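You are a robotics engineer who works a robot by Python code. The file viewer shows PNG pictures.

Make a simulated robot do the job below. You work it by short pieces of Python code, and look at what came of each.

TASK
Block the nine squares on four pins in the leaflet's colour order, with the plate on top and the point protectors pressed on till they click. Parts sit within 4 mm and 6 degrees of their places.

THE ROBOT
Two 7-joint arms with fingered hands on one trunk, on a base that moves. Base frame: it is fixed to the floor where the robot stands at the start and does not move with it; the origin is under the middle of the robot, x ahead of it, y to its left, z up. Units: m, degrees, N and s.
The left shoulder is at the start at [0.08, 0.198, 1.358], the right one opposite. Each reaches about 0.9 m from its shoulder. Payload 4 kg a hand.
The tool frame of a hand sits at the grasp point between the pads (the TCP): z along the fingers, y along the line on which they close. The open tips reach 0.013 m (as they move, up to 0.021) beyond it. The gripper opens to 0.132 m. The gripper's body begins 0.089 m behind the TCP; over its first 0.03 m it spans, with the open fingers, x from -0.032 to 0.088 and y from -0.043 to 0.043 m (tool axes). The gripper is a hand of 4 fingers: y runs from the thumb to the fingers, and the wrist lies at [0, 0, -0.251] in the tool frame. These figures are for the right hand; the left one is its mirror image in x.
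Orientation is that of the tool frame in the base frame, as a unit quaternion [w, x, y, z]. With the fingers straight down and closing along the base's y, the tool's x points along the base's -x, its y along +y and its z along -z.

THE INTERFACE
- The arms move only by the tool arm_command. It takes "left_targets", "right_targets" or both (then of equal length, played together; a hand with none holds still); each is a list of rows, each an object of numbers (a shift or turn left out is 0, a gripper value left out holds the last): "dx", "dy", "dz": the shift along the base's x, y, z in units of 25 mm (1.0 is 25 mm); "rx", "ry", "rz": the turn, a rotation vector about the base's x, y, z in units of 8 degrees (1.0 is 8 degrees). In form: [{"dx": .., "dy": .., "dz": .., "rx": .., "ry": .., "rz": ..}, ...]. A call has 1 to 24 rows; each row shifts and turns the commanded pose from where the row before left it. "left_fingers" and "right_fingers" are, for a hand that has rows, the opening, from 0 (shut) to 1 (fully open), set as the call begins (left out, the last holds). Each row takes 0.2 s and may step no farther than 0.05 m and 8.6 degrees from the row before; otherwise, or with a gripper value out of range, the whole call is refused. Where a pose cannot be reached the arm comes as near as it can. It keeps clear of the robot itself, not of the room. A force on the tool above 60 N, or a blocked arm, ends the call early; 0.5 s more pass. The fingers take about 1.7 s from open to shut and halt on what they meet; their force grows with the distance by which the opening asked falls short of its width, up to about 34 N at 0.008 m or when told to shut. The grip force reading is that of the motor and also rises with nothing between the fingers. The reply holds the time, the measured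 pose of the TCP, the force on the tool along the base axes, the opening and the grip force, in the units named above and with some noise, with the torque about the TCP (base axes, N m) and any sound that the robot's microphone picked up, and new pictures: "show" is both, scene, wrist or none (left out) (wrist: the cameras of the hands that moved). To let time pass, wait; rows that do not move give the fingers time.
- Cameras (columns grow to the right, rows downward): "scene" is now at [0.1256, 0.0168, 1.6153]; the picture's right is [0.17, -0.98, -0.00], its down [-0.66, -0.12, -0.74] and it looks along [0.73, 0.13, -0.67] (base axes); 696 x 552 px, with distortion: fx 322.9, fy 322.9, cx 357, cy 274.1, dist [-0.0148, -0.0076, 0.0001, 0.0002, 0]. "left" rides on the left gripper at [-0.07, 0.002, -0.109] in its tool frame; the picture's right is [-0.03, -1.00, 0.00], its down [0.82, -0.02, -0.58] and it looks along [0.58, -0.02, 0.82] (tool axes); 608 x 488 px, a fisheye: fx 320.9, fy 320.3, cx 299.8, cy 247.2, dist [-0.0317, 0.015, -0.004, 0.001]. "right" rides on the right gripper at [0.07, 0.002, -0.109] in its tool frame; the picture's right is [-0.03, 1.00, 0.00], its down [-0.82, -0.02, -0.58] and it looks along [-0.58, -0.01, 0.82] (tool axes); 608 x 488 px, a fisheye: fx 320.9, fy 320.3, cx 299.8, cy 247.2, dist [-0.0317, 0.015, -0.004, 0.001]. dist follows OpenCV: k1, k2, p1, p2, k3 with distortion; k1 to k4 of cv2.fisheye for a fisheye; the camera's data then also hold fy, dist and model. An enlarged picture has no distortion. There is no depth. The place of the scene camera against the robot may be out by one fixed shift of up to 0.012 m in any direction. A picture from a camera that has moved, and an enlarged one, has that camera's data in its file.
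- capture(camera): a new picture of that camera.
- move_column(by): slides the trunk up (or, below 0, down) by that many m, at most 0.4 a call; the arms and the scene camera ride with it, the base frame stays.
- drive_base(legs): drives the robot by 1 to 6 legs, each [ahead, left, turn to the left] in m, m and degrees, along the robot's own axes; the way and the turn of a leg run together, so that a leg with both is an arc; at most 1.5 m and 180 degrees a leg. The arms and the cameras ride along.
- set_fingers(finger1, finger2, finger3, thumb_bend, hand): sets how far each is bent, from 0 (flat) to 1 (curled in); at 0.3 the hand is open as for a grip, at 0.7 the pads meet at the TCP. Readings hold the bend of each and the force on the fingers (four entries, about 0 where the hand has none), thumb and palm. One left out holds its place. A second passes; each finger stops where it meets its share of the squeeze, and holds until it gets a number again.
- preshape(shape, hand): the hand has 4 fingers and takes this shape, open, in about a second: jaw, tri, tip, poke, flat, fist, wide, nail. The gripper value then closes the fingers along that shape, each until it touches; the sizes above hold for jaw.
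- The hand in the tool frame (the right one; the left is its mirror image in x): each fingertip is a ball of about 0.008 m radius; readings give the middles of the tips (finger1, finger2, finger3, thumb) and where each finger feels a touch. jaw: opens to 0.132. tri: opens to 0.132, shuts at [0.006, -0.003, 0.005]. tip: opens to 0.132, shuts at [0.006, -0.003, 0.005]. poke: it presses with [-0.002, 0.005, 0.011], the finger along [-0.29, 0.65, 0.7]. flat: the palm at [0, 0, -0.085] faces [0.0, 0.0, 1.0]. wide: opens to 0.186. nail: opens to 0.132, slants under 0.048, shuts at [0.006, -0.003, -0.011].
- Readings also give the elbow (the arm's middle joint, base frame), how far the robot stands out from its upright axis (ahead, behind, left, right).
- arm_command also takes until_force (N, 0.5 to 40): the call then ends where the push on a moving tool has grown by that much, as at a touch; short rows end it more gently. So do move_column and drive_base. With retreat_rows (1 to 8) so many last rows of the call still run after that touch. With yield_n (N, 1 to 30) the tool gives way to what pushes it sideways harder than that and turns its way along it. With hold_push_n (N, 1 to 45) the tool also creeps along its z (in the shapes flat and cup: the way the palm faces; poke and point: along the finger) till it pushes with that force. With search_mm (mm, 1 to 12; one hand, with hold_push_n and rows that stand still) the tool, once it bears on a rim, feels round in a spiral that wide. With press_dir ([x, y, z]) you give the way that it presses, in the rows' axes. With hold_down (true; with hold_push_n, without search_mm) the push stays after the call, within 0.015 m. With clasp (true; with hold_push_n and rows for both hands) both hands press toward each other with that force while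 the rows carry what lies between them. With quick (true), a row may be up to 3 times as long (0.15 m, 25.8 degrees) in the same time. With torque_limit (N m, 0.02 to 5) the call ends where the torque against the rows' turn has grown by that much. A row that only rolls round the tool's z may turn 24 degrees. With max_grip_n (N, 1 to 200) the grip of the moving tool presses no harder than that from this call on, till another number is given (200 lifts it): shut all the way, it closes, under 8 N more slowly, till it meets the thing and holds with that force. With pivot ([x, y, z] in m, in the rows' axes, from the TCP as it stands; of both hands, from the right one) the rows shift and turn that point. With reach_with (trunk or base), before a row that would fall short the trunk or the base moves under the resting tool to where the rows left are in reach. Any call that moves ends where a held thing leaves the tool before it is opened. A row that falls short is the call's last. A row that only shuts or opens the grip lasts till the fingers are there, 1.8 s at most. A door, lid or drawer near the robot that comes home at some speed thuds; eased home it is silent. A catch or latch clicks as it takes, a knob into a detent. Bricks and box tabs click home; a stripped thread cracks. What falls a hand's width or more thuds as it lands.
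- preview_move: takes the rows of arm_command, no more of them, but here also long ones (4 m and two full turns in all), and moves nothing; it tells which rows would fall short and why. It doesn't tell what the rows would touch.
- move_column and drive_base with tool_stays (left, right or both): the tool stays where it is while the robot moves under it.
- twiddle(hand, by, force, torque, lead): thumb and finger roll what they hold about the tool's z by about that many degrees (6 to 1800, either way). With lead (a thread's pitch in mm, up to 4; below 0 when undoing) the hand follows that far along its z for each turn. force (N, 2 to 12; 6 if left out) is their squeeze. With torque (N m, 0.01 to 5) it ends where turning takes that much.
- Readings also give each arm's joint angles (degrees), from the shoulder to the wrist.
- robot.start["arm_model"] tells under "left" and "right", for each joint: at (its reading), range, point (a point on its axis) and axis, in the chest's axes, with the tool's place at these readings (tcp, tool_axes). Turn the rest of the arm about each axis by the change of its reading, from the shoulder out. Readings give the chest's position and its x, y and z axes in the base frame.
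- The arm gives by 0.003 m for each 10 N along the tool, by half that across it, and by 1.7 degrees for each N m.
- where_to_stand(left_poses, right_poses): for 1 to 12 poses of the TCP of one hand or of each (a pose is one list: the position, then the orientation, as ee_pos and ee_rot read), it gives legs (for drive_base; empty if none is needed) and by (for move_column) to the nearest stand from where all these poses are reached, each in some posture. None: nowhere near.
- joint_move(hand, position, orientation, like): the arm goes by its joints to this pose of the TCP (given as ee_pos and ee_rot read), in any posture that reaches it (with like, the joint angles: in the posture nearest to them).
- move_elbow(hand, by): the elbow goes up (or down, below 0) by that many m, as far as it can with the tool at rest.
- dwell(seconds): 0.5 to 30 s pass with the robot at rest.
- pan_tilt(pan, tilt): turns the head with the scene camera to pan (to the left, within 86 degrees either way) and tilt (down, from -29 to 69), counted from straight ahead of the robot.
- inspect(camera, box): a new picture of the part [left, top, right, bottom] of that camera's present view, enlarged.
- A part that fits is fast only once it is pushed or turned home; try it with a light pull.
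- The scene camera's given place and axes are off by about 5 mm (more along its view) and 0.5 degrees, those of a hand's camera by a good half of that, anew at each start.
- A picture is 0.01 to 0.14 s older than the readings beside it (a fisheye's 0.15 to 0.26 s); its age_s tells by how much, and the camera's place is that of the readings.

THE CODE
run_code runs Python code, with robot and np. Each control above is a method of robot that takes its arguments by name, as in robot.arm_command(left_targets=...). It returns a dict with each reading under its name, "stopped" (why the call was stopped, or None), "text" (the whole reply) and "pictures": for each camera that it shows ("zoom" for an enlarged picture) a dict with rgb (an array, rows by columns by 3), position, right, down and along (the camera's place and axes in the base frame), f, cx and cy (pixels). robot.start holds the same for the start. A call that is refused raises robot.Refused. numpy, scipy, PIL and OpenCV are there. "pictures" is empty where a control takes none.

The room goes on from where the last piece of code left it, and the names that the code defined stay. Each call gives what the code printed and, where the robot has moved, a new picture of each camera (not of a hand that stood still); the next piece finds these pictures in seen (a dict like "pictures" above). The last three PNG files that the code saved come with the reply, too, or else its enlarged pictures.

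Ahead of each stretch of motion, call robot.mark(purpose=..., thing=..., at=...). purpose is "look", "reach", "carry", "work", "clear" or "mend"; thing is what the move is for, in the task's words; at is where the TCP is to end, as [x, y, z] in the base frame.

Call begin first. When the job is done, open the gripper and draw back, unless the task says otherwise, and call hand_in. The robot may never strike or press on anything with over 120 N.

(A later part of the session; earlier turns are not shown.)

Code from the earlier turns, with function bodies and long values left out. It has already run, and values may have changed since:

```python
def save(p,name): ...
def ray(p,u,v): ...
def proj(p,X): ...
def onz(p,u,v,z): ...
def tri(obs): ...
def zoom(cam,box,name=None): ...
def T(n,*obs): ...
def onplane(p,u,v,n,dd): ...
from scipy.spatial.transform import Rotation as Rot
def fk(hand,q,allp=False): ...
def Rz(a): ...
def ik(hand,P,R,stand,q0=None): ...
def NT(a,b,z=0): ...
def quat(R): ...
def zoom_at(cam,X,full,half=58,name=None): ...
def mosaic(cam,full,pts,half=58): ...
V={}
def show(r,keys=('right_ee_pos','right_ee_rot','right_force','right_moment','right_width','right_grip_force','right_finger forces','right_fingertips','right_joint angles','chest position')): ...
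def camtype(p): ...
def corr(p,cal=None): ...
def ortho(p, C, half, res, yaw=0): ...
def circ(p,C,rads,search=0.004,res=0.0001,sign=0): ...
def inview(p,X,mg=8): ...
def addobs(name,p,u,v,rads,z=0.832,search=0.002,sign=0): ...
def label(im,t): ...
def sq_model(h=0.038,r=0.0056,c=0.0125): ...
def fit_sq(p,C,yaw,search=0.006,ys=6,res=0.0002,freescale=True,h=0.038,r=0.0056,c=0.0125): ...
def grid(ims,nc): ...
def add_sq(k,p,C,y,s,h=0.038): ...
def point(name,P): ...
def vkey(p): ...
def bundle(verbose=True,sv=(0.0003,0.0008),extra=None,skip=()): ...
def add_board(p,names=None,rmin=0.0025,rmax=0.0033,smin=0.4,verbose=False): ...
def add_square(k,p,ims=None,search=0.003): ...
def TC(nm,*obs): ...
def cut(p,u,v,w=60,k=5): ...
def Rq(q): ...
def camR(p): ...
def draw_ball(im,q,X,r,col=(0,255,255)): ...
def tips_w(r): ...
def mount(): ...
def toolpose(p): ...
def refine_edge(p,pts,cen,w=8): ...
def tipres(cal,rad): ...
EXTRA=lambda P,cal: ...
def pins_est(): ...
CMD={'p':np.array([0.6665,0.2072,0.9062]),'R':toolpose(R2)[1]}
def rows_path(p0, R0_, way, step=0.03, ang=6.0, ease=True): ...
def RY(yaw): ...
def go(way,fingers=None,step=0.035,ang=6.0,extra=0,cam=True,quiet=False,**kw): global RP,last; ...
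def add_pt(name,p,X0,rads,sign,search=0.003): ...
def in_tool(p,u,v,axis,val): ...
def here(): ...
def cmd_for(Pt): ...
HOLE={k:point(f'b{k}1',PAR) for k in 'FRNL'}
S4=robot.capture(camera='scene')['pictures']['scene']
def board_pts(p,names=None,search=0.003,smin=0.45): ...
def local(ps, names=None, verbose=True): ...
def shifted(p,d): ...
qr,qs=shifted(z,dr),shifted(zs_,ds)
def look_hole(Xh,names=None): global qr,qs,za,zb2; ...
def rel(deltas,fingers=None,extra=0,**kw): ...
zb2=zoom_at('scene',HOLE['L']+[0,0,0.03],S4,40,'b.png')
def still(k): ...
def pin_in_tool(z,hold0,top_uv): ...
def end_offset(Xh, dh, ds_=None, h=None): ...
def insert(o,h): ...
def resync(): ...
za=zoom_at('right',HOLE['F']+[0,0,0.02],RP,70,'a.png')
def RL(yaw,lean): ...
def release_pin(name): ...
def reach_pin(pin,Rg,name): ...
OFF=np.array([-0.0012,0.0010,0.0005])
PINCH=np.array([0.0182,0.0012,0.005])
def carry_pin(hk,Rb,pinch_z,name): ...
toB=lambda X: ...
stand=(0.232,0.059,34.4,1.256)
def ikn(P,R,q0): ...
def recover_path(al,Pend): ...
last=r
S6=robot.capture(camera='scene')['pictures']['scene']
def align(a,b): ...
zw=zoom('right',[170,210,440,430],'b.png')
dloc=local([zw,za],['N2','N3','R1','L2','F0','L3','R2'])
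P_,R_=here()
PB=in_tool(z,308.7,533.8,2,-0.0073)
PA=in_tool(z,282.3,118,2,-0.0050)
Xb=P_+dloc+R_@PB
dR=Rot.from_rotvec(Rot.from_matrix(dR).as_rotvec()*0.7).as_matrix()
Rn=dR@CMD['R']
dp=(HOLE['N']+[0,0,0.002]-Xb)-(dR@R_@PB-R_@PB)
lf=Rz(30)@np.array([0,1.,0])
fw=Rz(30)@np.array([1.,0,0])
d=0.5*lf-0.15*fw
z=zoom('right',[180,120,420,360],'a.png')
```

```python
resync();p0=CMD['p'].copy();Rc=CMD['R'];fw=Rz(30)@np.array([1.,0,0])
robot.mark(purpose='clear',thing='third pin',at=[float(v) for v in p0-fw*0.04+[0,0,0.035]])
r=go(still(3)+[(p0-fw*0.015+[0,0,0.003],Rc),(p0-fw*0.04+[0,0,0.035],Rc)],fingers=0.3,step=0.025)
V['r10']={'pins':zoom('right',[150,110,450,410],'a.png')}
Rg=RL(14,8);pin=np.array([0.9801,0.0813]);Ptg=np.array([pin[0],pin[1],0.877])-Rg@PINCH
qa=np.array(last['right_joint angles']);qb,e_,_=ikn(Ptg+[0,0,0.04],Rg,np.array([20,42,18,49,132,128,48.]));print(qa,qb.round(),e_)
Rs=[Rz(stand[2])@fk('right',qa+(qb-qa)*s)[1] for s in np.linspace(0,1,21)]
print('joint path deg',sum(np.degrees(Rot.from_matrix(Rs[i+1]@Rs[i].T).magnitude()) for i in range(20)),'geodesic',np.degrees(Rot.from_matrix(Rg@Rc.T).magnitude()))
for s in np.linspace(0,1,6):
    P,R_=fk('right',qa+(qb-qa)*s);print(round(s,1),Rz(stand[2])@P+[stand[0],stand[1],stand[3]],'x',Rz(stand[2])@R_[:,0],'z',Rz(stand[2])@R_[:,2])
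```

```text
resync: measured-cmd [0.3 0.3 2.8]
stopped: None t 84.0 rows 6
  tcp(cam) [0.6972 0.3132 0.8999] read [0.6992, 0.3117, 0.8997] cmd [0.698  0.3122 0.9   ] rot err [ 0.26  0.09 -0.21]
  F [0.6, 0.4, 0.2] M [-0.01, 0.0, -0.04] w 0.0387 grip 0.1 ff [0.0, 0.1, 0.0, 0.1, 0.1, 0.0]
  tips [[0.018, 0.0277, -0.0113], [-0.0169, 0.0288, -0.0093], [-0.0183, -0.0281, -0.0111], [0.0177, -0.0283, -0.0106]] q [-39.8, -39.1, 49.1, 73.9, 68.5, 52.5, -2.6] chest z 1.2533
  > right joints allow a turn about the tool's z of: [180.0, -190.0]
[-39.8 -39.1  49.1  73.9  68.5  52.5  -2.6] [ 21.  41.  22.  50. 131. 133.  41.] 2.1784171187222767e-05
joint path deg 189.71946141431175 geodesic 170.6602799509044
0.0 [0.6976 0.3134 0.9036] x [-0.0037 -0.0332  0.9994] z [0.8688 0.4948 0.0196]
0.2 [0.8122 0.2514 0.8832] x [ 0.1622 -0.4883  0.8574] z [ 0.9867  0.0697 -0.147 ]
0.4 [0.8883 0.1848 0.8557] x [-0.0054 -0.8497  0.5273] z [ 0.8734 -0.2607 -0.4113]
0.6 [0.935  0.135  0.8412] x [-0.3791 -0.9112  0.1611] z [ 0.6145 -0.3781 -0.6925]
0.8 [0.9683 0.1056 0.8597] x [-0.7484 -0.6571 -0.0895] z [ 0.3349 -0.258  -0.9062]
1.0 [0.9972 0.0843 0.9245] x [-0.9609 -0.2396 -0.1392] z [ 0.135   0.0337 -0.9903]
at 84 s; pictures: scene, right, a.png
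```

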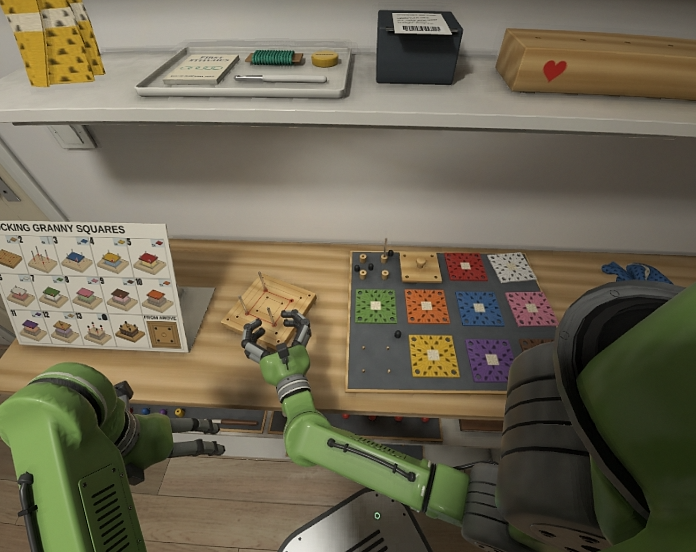

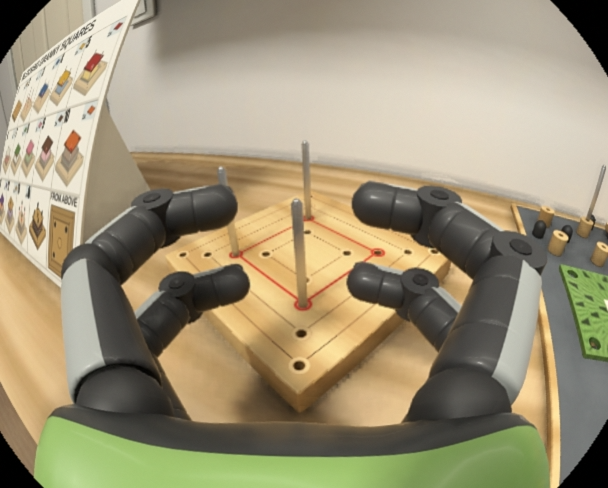

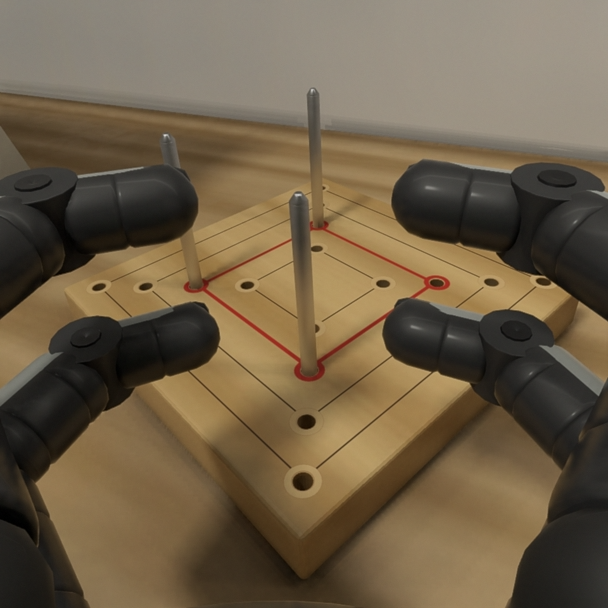

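```python
add_board(V['r10']['pins'],['N2','N3','R0','R1','R2','L0','L2','L3','F0'])
add_board(V['r5']['board'],['L0','L1','L2','L3','F0','F1','R0','R1','R2','R3','N0','N1','N2'])
robot.mark(purpose='reach',thing='fourth pin',at=list(map(float,Ptg)))
r=robot.preshape(shape='tip',hand='right');last=r
p0=CMD['p'].copy();pc=Ptg+OFF
Rs=[Rz(stand[2])@fk('right',qa+(qb-qa)*s)[1] for s in np.linspace(0,1,25)]
E0=CMD['R']@Rs[0].T;E1=Rg@Rs[-1].T
way=[]
for i in range(1,25):
    s=i/24;E_=Rot.from_rotvec(Rot.from_matrix(E0).as_rotvec()*(1-s)+Rot.from_matrix(E1).as_rotvec()*s).as_matrix()
    P=np.array([np.interp(s,[0,0.12,0.3,0.65,1],v) for v in zip(p0,(0.70,0.28,0.935),(0.75,0.215,0.95),(0.88,0.12,0.94),pc+[-0.004,0.001,0.042])])
    way.append((P,E_@Rs[i]))
rows=rows_path(CMD['p'],CMD['R'],way,0.049,8.55);print(len(rows))
q_=qa.copy();worst=0
for P,R_ in way:
    q_,e_,pts=ikn(P,R_,q_);worst=max(worst,e_);
print(worst,q_.round())
```

```text
board obs 9 [-0.71  1.67  0.  ]
board obs 13 [0.28 0.5  0.  ]
24
2.576091550655868e-05 [ 20.  37.  31.  44. 132. 131.  42.]
at 85 s; pictures: scene, right
```

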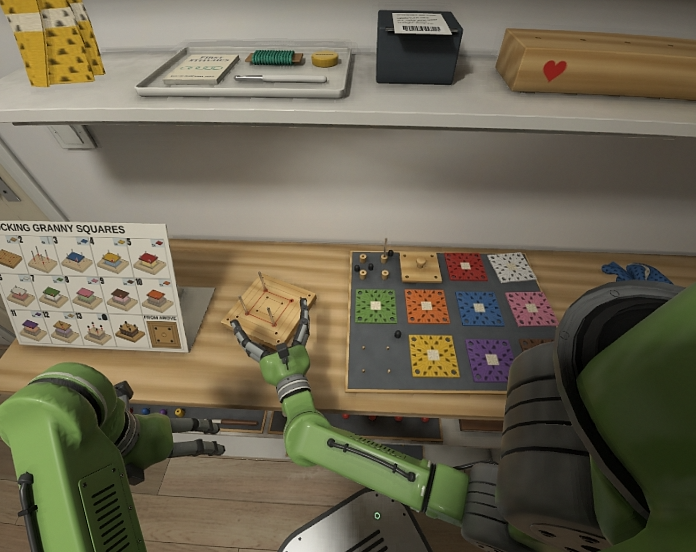

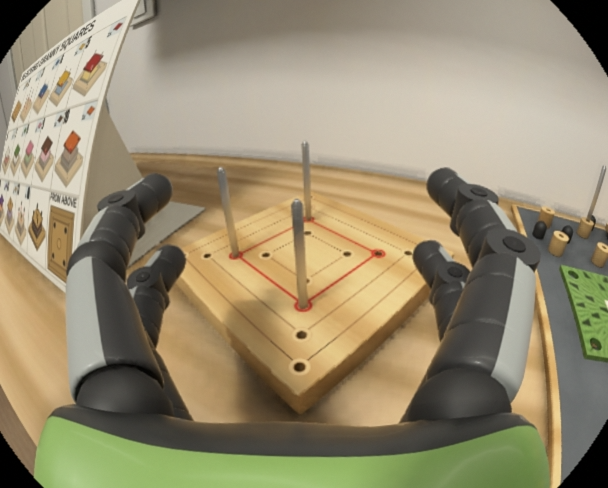

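```python
def clear_pins(way,pins,ys=(0.074,0.05,0.022)):
    m=9
    for P,R_ in way:
        for x in (-0.018,0.018):
            for sg in (-1,1):
                for y in ys:
                    for pt in ((x,sg*y,0.013),(x,sg*(y+0.012),-0.018),(x,sg*max(y,0.05),-0.045)):
                        X=P+R_@np.array(pt)
                        for H in pins:
                            m=min(m,np.linalg.norm(X-[H[0],H[1],np.clip(X[2],0.82,0.899)])-0.011-0.003)
    return m
cl=clear_pins(way[:16],[HOLE[k] for k in 'NLF']);print('clearance',cl)
if cl>0.006:
    r=go(way,fingers=0.22,step=0.049,ang=8.55)
    r=go([(pc+[0,0,0.03],Rg),(pc+[0,0,0.012],Rg),(pc,Rg)],extra=7)
    z=zoom('right',[220,100,380,260],'a.png')
```

```text
clearance 0.013013782923267252
stopped: None t 90.7 rows 24
  tcp(cam) [0.9945 0.0877 0.926 ] read [0.9924, 0.0863, 0.9258] cmd [0.992  0.0863 0.927 ] rot err [0.26 0.37 0.07]
  F [-1.1, 0.2, 0.1] M [0.04, -0.04, -0.02] w 0.0288 grip 0.1 ff [0.0, 0.1, 0.0, 0.1, 0.0, 0.0]
  tips [[0.0182, 0.0218, 0.0054], [-0.0185, 0.0224, 0.0047], [-0.0186, -0.022, 0.0054], [0.0189, -0.0235, 0.005]] q [20.4, 37.8, 29.8, 45.7, 131.3, 133.3, 40.7] chest z 1.2535
  > right joints allow a turn about the tool's z of: [130.0, -220.0]
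stopped: None t 92.8 rows 10
  tcp(cam) [0.9978 0.0851 0.8841] read [0.9971, 0.0857, 0.8848] cmd [0.996  0.0853 0.885 ] rot err [0.22 0.36 0.17]
  F [0.3, 0.1, 0.3] M [0.02, 0.0, -0.01] w 0.0288 grip 0.0 ff [0.0, 0.0, 0.0, 0.0, 0.0, 0.0]
  tips [[0.0182, 0.0218, 0.0054], [-0.0185, 0.0224, 0.0047], [-0.0186, -0.022, 0.0054], [0.0189, -0.0235, 0.005]] q [20.7, 38.0, 23.8, 46.5, 136.6, 125.1, 45.8] chest z 1.2535
  > right_mean force: [-0.14, 0.04, 0.15]
  > right joints allow a turn about the tool's z of: [130.0, -230.0]
at 93 s; pictures: scene, right, a.png
```

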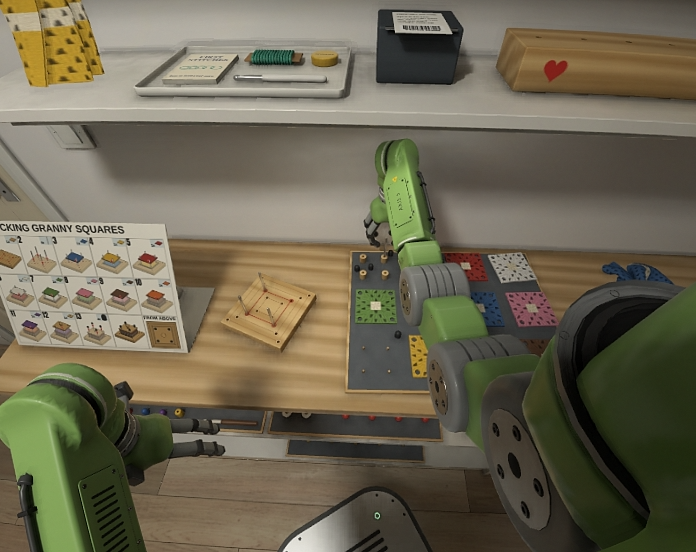

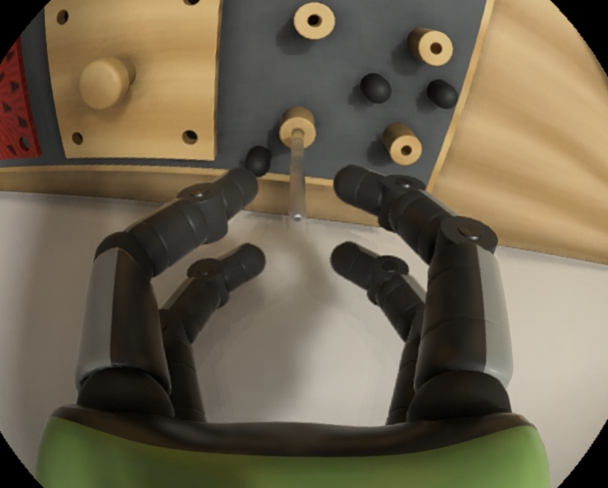

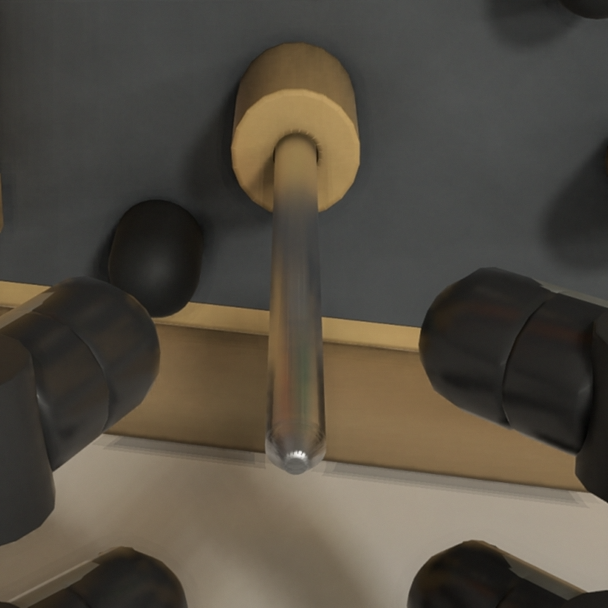

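```python
V['r11']={'caps':zoom('right',[230,0,480,200],'b.png'),'plate':zoom('right',[40,0,280,190])}
PINCH=np.array([0.0183,0.0005,0.005])
d=pin_in_tool(z,(0.9801,0.0813),(296,463));print('in tool',here()[1].T@d*1e3)
```

```text
holder [0.9793 0.0812 0.8273] 9.29 top [0.9793 0.0813 0.899 ] pinch [0.9807 0.0814 0.8767] delta mm [-1.47 -0.12  0.  ]
in tool [ 1.4444  0.2424 -0.1941]
at 93 s; pictures: b.png
```

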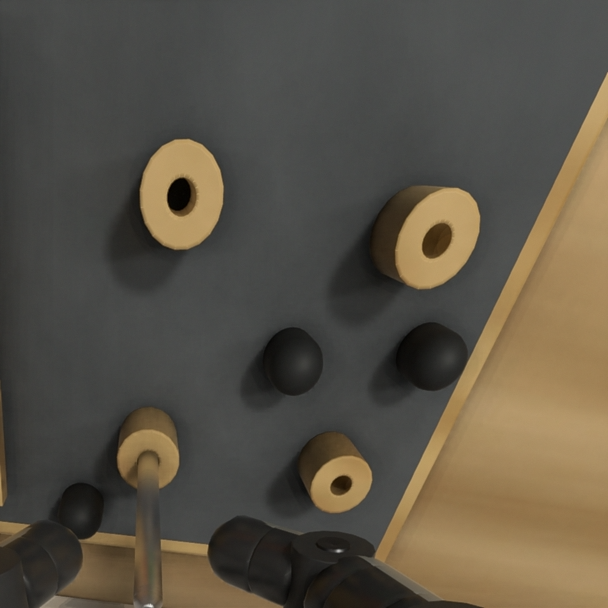

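```python
r=go([(CMD['p']+d*0.9,CMD['R'])],extra=2,quiet=True)
z=zoom('right',[220,100,380,260],'b.png')
r=go([],fingers=0.0,extra=8,max_grip_n=8)
z=zoom('right',[220,100,380,260],'a.png')
```

```text
stopped: None t 96.1 rows 8
  tcp(cam) [0.9963 0.0853 0.8838] read [0.9955, 0.0862, 0.8839] cmd [0.9947 0.0852 0.885 ] rot err [0.27 0.28 0.26]
  F [-0.9, 0.6, 1.1] M [0.0, 0.02, -0.01] w 0.0001 grip 7.9 ff [8.1, 0.0, 0.0, 0.1, 8.1, 0.0]
  tips [[0.018, 0.0079, 0.006], [-0.0182, 0.0032, 0.0047], [-0.018, -0.0073, 0.0044], [0.019, -0.0075, 0.0048]] q [20.7, 37.5, 24.2, 46.8, 136.4, 125.5, 45.5] chest z 1.2535
  > right_mean force: [0.1, 0.08, 0.34]
  > right_touch: [[0.0186, 0.0035, 0.0063], -, -, [0.0189, -0.0029, 0.0054]]
  > right joints allow a turn about the tool's z of: [130.0, -230.0]
at 96 s; pictures: scene, right, b.png, a.png
```

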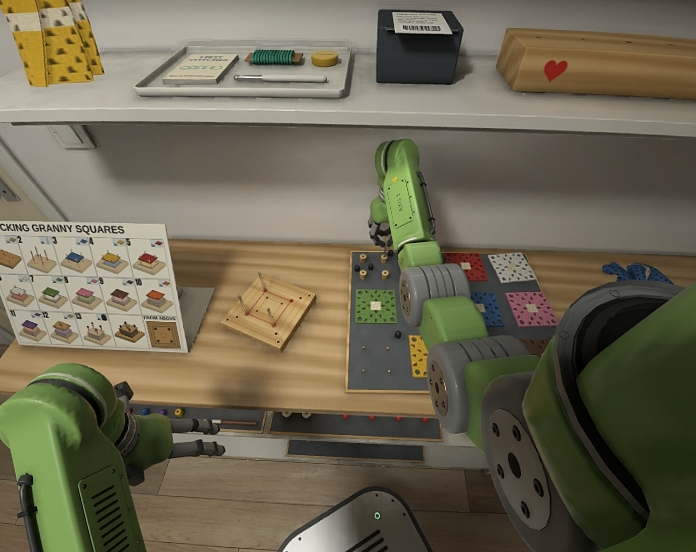

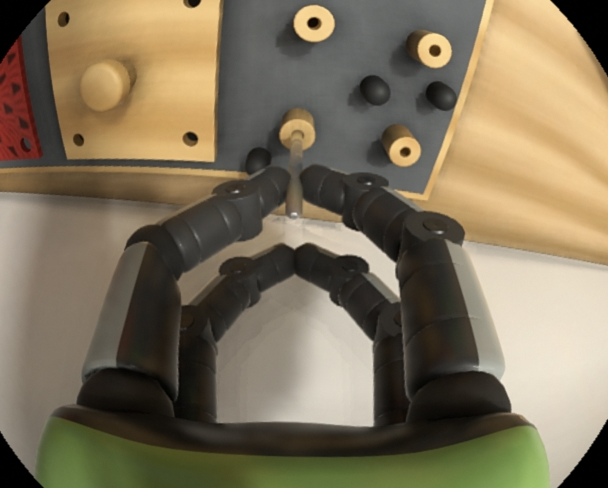

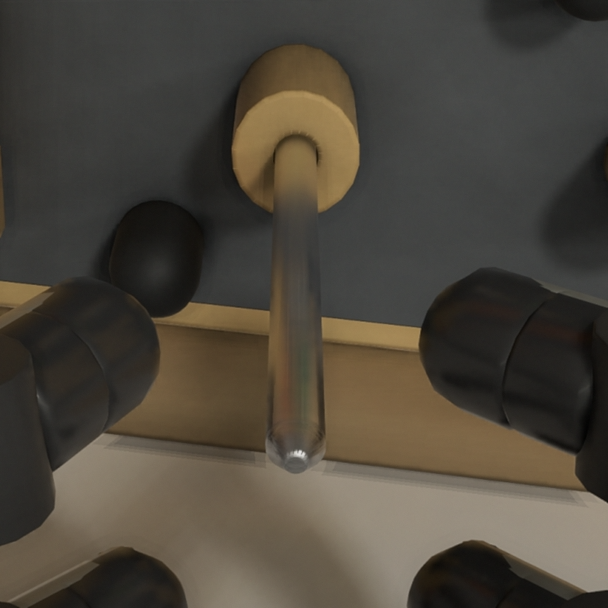

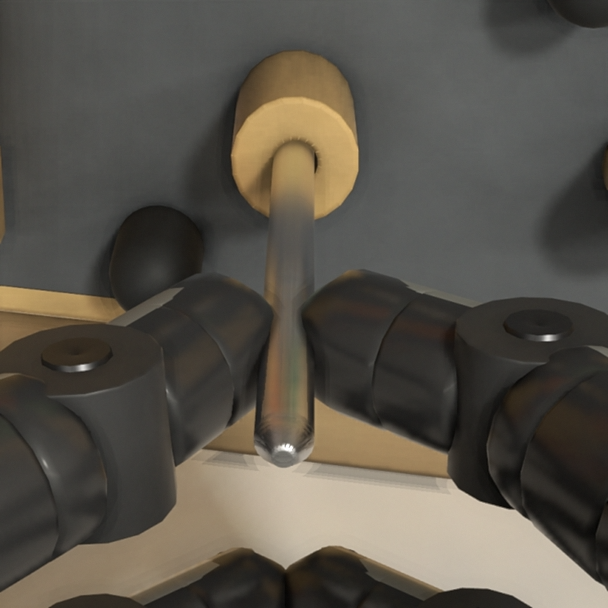

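```python
zprev=z
r=robot.dwell(seconds=1.5);last=r;show(r,keys=('right_mean force','right_grip_force','right_finger forces','right_fingertips','right_touch','right_width'))
z=zoom('right',[220,100,380,260],'a.png')
save(grid([cut(zprev,290,390,100,3),cut(z,290,390,100,3)],2),'b.png')
```

```text
stopped: None t 97.6
   right_mean force [0.08, 0.28, 0.87]
   right_grip_force 8.2
   right_finger forces [8.1, 0.1, 0.0, 0.0, 8.1, 0.0]
   right_fingertips [[0.018, 0.0079, 0.006], [-0.0182, 0.0032, 0.0047], [-0.018, -0.0073, 0.0044], [0.019, -0.0075, 0.0048]]
   right_touch [[0.019, 0.0029, 0.0059], None, None, [0.0195, -0.0031, 0.0056]]
   right_width 0.0001
at 98 s; pictures: scene, a.png, b.png
```

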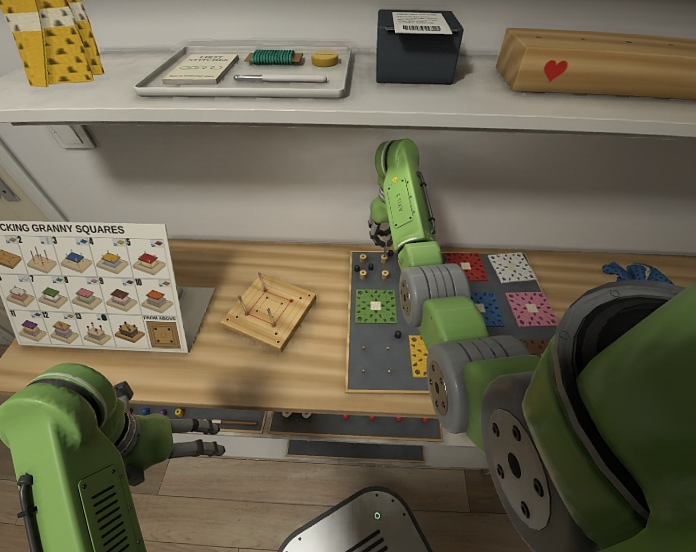

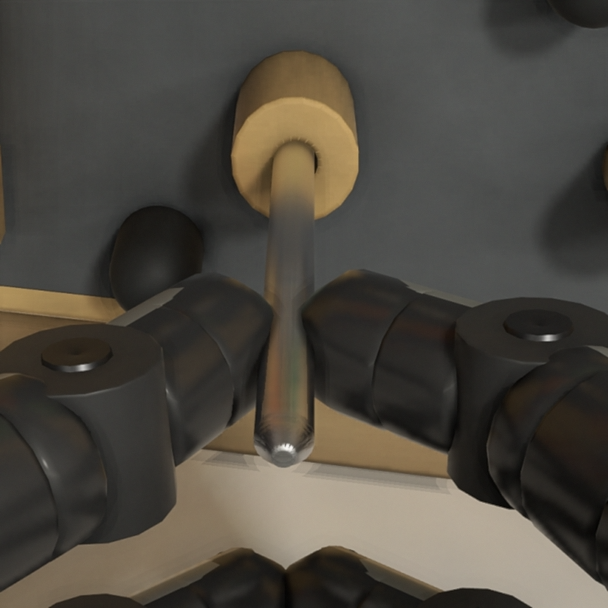

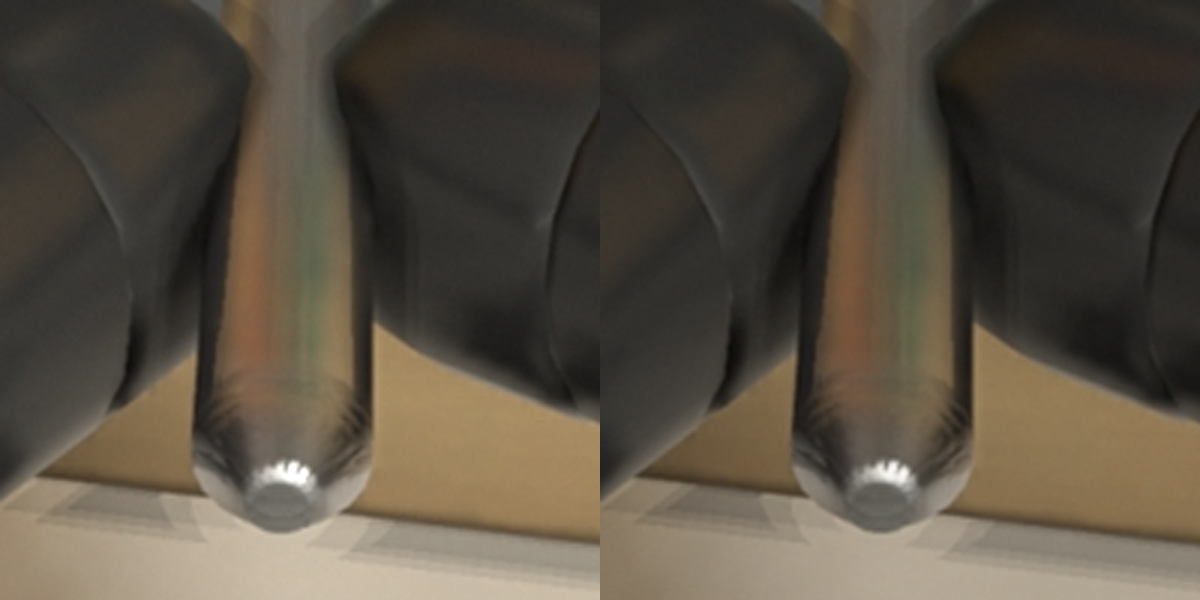

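```python
robot.mark(purpose='carry',thing='fourth pin',at=[0.814,0.316,0.883])
zprev=z
r=rel([(0,0,4),(0,0,5),(0,0,4)],extra=3)
z=zoom('right',[220,100,380,260],'a.png')
save(grid([cut(zprev,290,390,100,3),cut(z,290,390,100,3)],2),'b.png')
```

```text
stopped: None t 98.9 rows 6
  tcp(cam) [0.9955 0.084  0.8964] read [0.9939, 0.0857, 0.8964] cmd [0.9947 0.0852 0.898 ] rot err [0.2  0.33 0.21]
  F [-0.5, 1.0, -0.3] M [-0.03, -0.04, 0.01] w 0.0001 grip 7.4 ff [7.9, 0.0, 0.0, 0.0, 7.9, 0.0]
  tips [[0.018, 0.0079, 0.006], [-0.0182, 0.0032, 0.0047], [-0.018, -0.0073, 0.0044], [0.0192, -0.0097, 0.0048]] q [20.6, 37.5, 25.8, 46.8, 134.8, 128.0, 44.1] chest z 1.2535
  > right_mean force: [0.14, -0.18, -0.14]
  > right_touch: [[0.0188, 0.0032, 0.0056], -, -, [0.0184, -0.0031, 0.0052]]
  > right joints allow a turn about the tool's z of: [130.0, -230.0]
  moved mm (cam) [-0.8 -1.3 12.6] (read) [-1.6 -0.4 12.5]
at 99 s; pictures: scene, right, a.png, b.png
```

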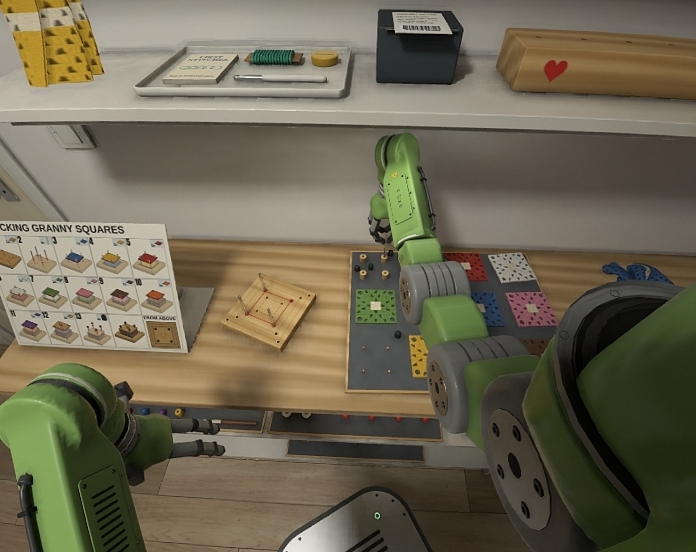

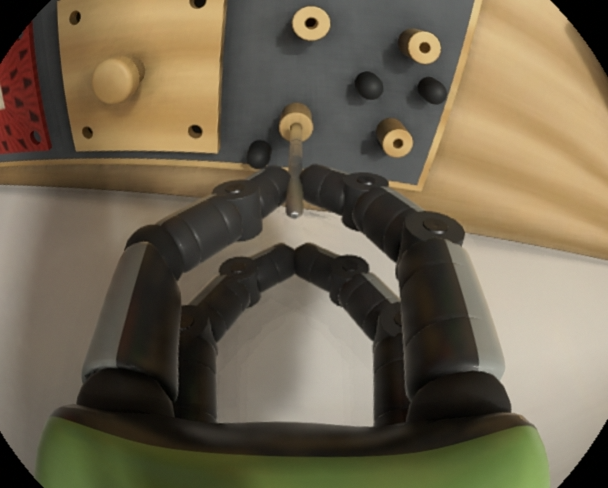

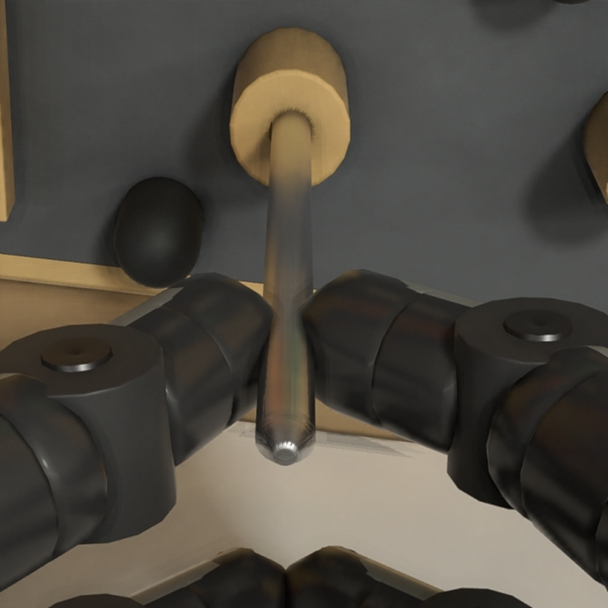

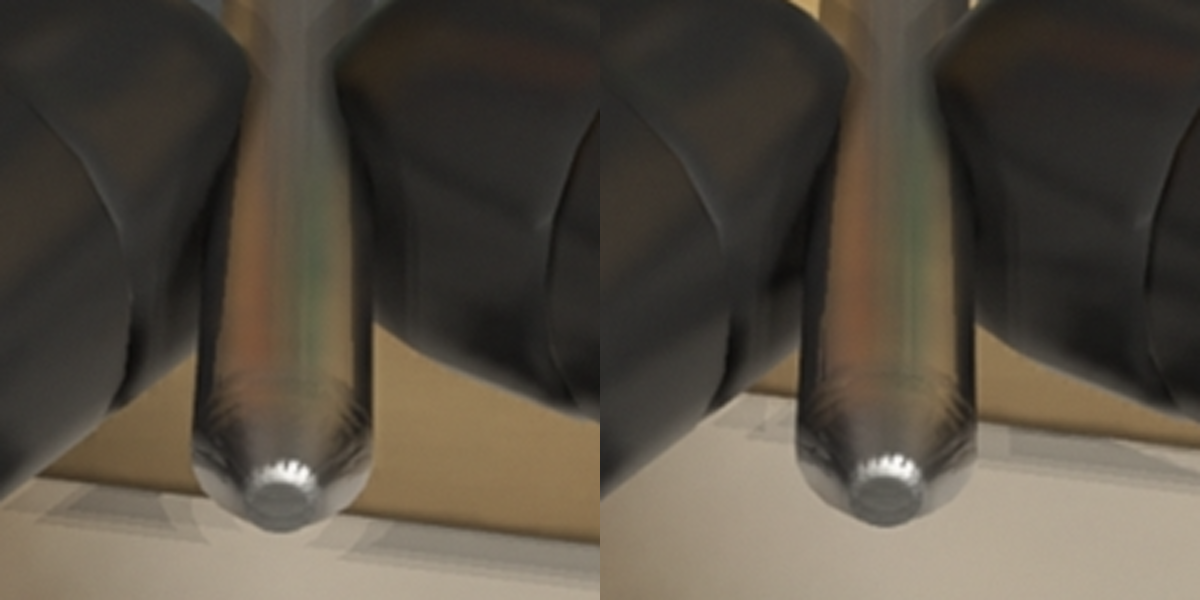

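```python
Rb=RL(40,7.2)
Pt=np.array([*HOLE['R'][:2],0.8765+0.8257+0.004-0.809])-Rb@PINCH;pc=Pt+np.array([-0.0003,0.0008,0.0012])
p0=CMD['p'].copy();Rc=CMD['R'];u=(pc-p0)*[1,1,0];u/=np.linalg.norm(u)
way=[(p0+[0,0,0.010],Rc),(p0+[0,0,0.021],Rc),(p0+u*0.014+[0,0,0.025],Rc),(pc-u*0.032+[0,0,0.017],Rb),(pc-u*0.012+[0,0,0.014],Rb),(pc-u*0.002+[0,0,0.007],Rb),(pc,Rb)]
r=go(way,step=0.03,extra=8)
look_hole(HOLE['R'],['R0','R2','R3','N0','N2','F0','F2','L0']);save(za,'b.png');save(zb2,'c.png')
```

```text
stopped: None t 104.2 rows 23
  tcp(cam) [0.8173 0.3175 0.9065] read [0.8168, 0.3171, 0.9069] cmd [0.815  0.3173 0.9057] rot err [-0.02  0.28 -0.27]
  F [-0.6, -0.4, -1.0] M [0.01, 0.0, 0.01] w 0.0001 grip 3.4 ff [4.0, 0.1, 0.0, 0.0, 4.2, 0.0]
  tips [[0.0183, 0.0093, 0.0054], [-0.0182, 0.0032, 0.0047], [-0.0179, -0.0079, 0.0048], [0.0192, -0.0097, 0.0048]] q [-8.5, 23.7, 38.5, 53.9, 125.9, 140.1, 39.0] chest z 1.2568
  > right_mean force: [0.1, -0.07, -0.16]
  > right_touch: [[0.0204, 0.0029, 0.0062], -, -, [0.0195, -0.0019, 0.0052]]
  > right joints allow a turn about the tool's z of: [140.0, -230.0]
local ['R0', 'R2'] [-1.89  0.02 -0.17] rms 0.002 r 3.08
local ['F0', 'R0', 'R2', 'L0'] [-0.38  0.41  0.45] rms 0.011 r 3.01
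crop origin 242 297 scale 6 hole px 292.9830204755337 347.6172330659107
crop origin 325 265 scale 8 hole px 362.70575931723 302.1353271672858
at 104 s; pictures: scene, right, a.png, b.png, c.png
```

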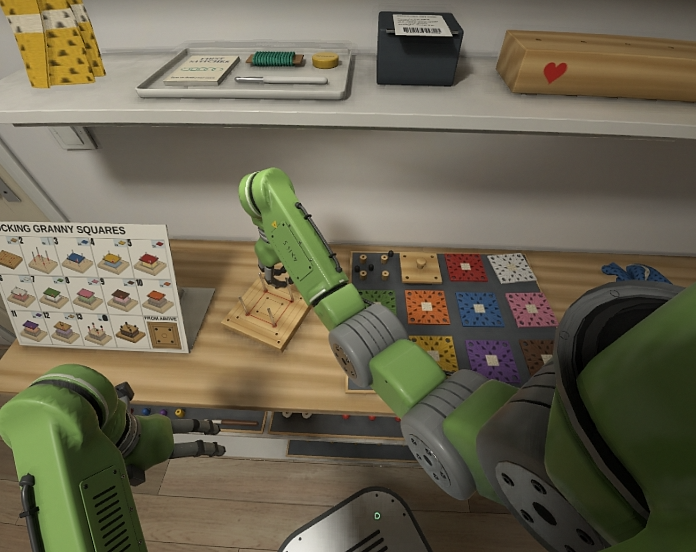

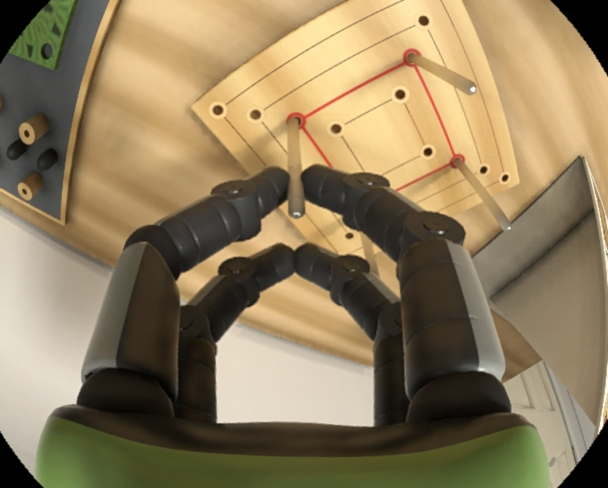

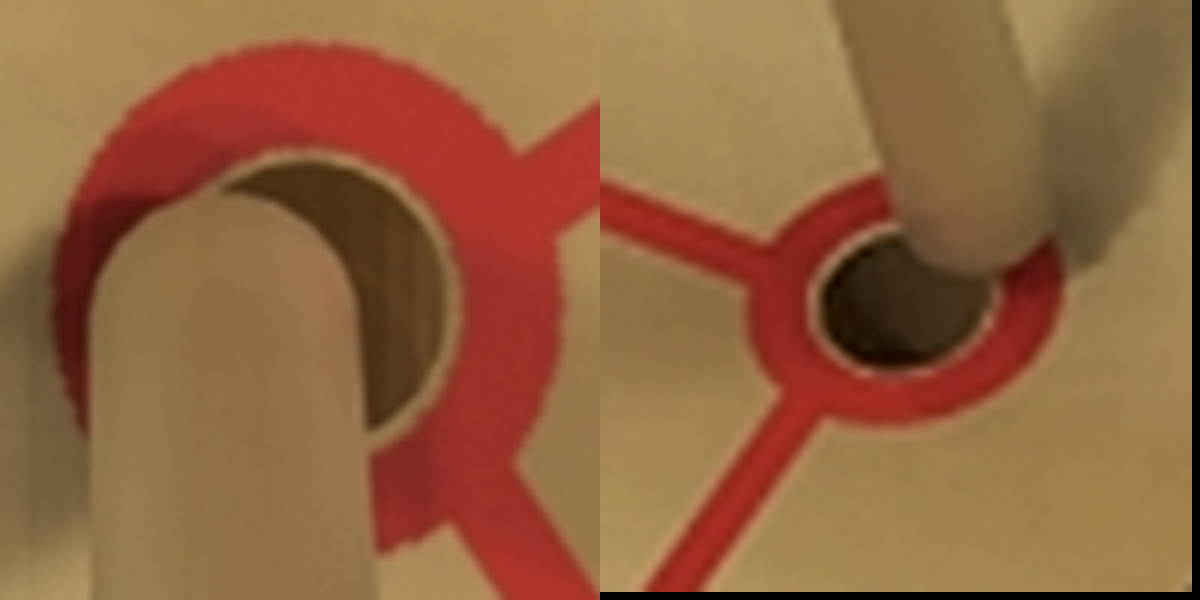

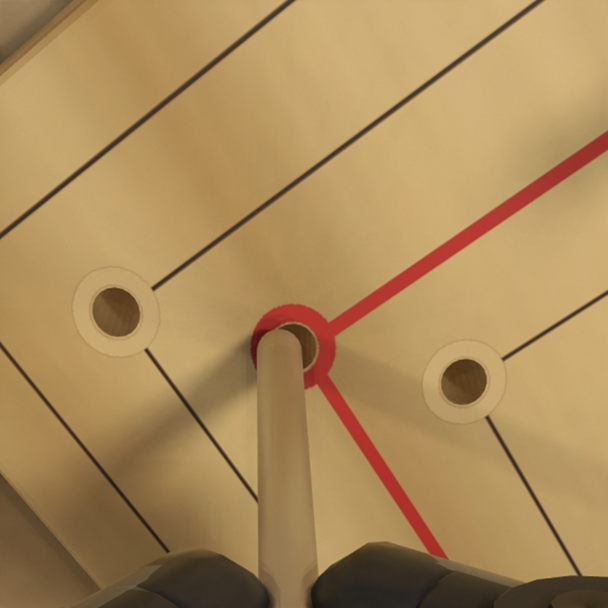

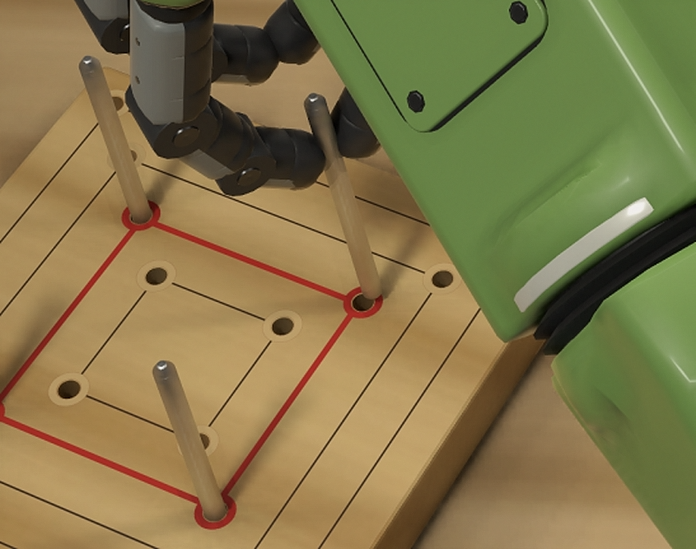

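```python
o=end_offset(HOLE['R'],(-85,19),(73,-89))
z=zoom('right',[220,100,380,260],'a.png')
dr_=qr['position']-corr(za)['position']
Bm=HOLE['R']+o*1e-3
Tp=T('top',(shifted(RP,dr_),297.3,213.5),(qs,316,99));print((Tp-Bm)*1e3,np.linalg.norm(Tp-Bm))
```

```text
two views [-0.2  -3.13  6.3 ] [0.59 0.59]
top [0.7937 0.3005 0.93  ] [0.0004 0.0004]
[-7.6851 -1.9528 98.0252] 0.0983454294155136
at 104 s; pictures: a.png
```

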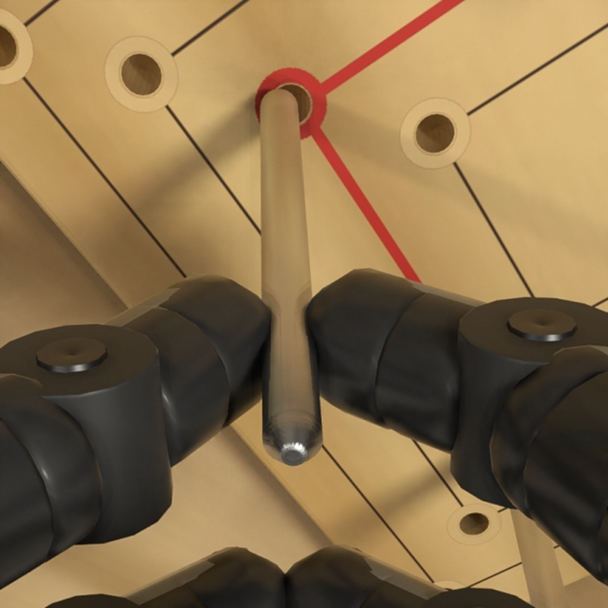

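```python
qz=shifted(z,dr_);Tp=onz(qz,293,453,0.9222);Tp2=onz(qs,316,99,0.9222);print(Tp,Tp2)
Tp=(Tp+Tp2)/2;axw=(Tp-Bm)/np.linalg.norm(Tp-Bm);print(axw)
P_,R_=here();PBw=Bm-(P_+dr_)
dR=align(axw,np.array([0,0,1.]));print(np.degrees(Rot.from_matrix(dR).as_rotvec()))
dp=(HOLE['R']+[0,0,0.003]-Bm)-(dR@PBw-PBw);print(dp*1e3)
r=go([(CMD['p']+dp/2,Rot.from_rotvec(Rot.from_matrix(dR).as_rotvec()/2).as_matrix()@CMD['R']),(CMD['p']+dp,dR@CMD['R'])],extra=5)
look_hole(HOLE['R'],['R0','R2','R3','N0','N2','F0','F2','L0']);z=zoom('right',[220,100,380,260],'b.png')
```

```text
[0.7992 0.3049 0.9222] [0.7996 0.303  0.9222]
[-0.0218  0.016   0.9996]
[0.9192 1.2509 0.    ]
[ 1.8174  1.9407 -3.3902]
stopped: None t 105.7 rows 7
  tcp(cam) [0.8184 0.3183 0.9021] read [0.818, 0.3192, 0.904] cmd [0.8169 0.3193 0.9023] rot err [ 0.05  0.11 -0.2 ]
  F [0.1, 0.6, -0.7] M [-0.01, -0.01, -0.02] w 0.0001 grip 3.7 ff [4.1, 0.0, 0.1, 0.1, 4.0, 0.1]
  tips [[0.0183, 0.0093, 0.0054], [-0.0182, 0.0032, 0.0047], [-0.0179, -0.0079, 0.0048], [0.0192, -0.0097, 0.0048]] q [-7.8, 24.4, 37.1, 54.0, 128.2, 139.1, 39.8] chest z 1.2568
  > right_mean force: [0.15, -0.17, 0.05]
  > right_touch: [[0.02, 0.0025, 0.0064], -, -, [0.0182, -0.0034, 0.0052]]
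  > right joints allow a turn about the tool's z of: [140.0, -220.0]
local ['R0', 'R2'] [-0.4   0.18  1.05] rms 0.014 r 3.06
local ['F0', 'R0', 'R2', 'L0'] [-0.41  0.45  0.45] rms 0.016 r 3.01
crop origin 249 283 scale 6 hole px 299.23597191733325 333.7661374331469
crop origin 325 265 scale 8 hole px 362.4590248221991 302.2419865658072
at 106 s; pictures: scene, right, a.png, b.png
```

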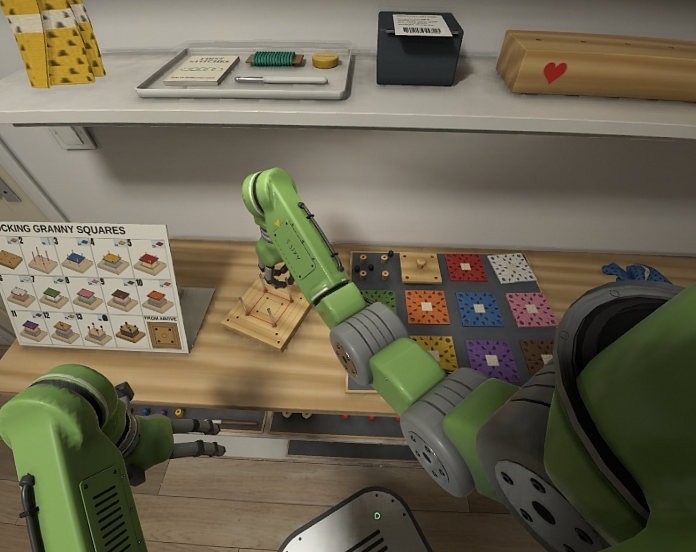

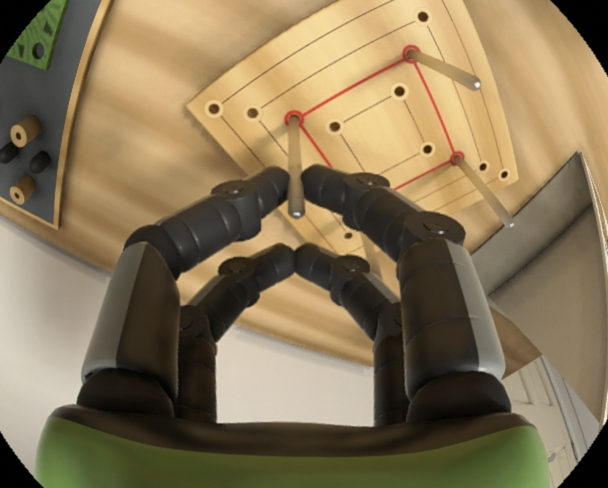

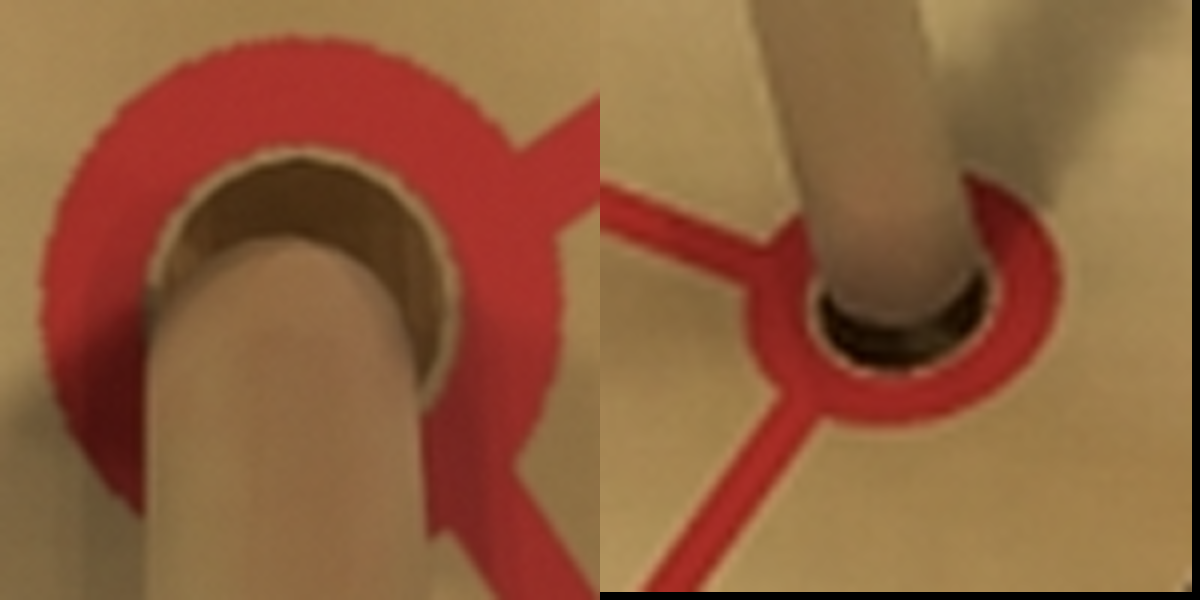

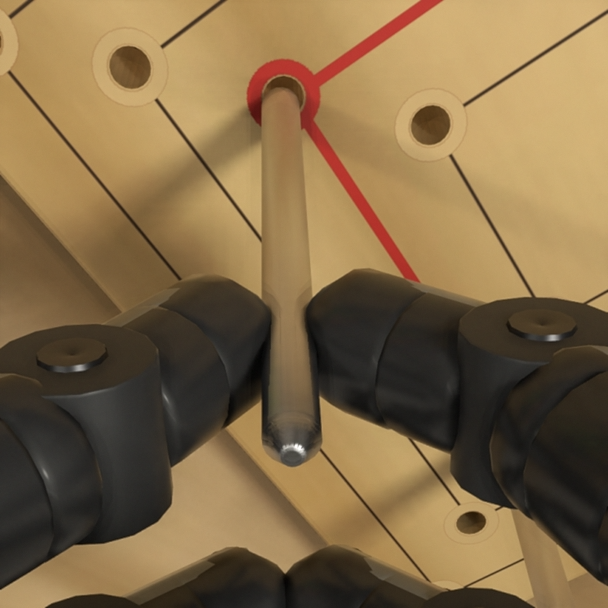

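```python
o=end_offset(HOLE['R'],(-21,65),(-7,-38));o1=end_offset(HOLE['R'],(-21,65),h=0.0026)
us=proj(qs,HOLE['R'])[0]+np.array((-7,-38))/8;o2=(onz(qs,*us,HOLE['R'][2]+0.0026)-HOLE['R'])*1e3;print(o2)
oo=(o1+o2)/2
r=rel([(-oo[0],-oo[1],-0.2),(0,0,-0.5)]+[(0,0,-1.0)]*4+[(0,0,-3.2)]*4+[(0,0,-1.2)]*7,until_force=2.5)
za=zoom_at('right',HOLE['R']+[0,0,0.02],RP,70,'a.png');zb3=zoom_at('scene',HOLE['R']+[0,0,0.03],S4,40,'b.png')
```

```text
two views [1.21 0.4  0.65] [0.06 0.06]
hand view at h 2.6 [ 0.69 -0.09  2.6 ]
[-0.1254 -0.1685  2.6   ]
stopped: stopped in row 5 (right hand): the force on the tool changed by as much as was asked; the commanded pose now lies on the row's line, as far along as the tool got t 107.1 rows 17
  tcp(cam) [0.8177 0.3195 0.9018] read [0.8168, 0.3195, 0.903] cmd [0.8166 0.3194 0.8764] rot err [ 0.17  0.16 -0.23]
  F [-0.2, 0.1, 0.6] M [0.0, 0.03, 0.0] w 0.0005 grip 4.9 ff [5.1, 0.0, 0.1, 0.1, 5.3, 0.0]
  tips [[0.0183, 0.0093, 0.0054], [-0.0188, 0.0041, 0.0041], [-0.0179, -0.0079, 0.0048], [0.0184, -0.0083, 0.005]] q [-7.9, 24.4, 37.0, 54.1, 128.3, 139.1, 39.9] chest z 1.2568
  > right_touch: [[0.0202, 0.0032, 0.0046], -, -, [0.0192, -0.0027, 0.0052]]
  > right joints allow a turn about the tool's z of: [140.0, -230.0]
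  > stopped in row 5 (right hand): the force on the tool changed by as much as was asked; the commanded pose now lies on the row's line, as far along as the tool got
  moved mm (cam) [-0.7  1.3 -0.3] (read) [-1.2  0.3 -1. ]
at 107 s; pictures: scene, a.png, b.png
```

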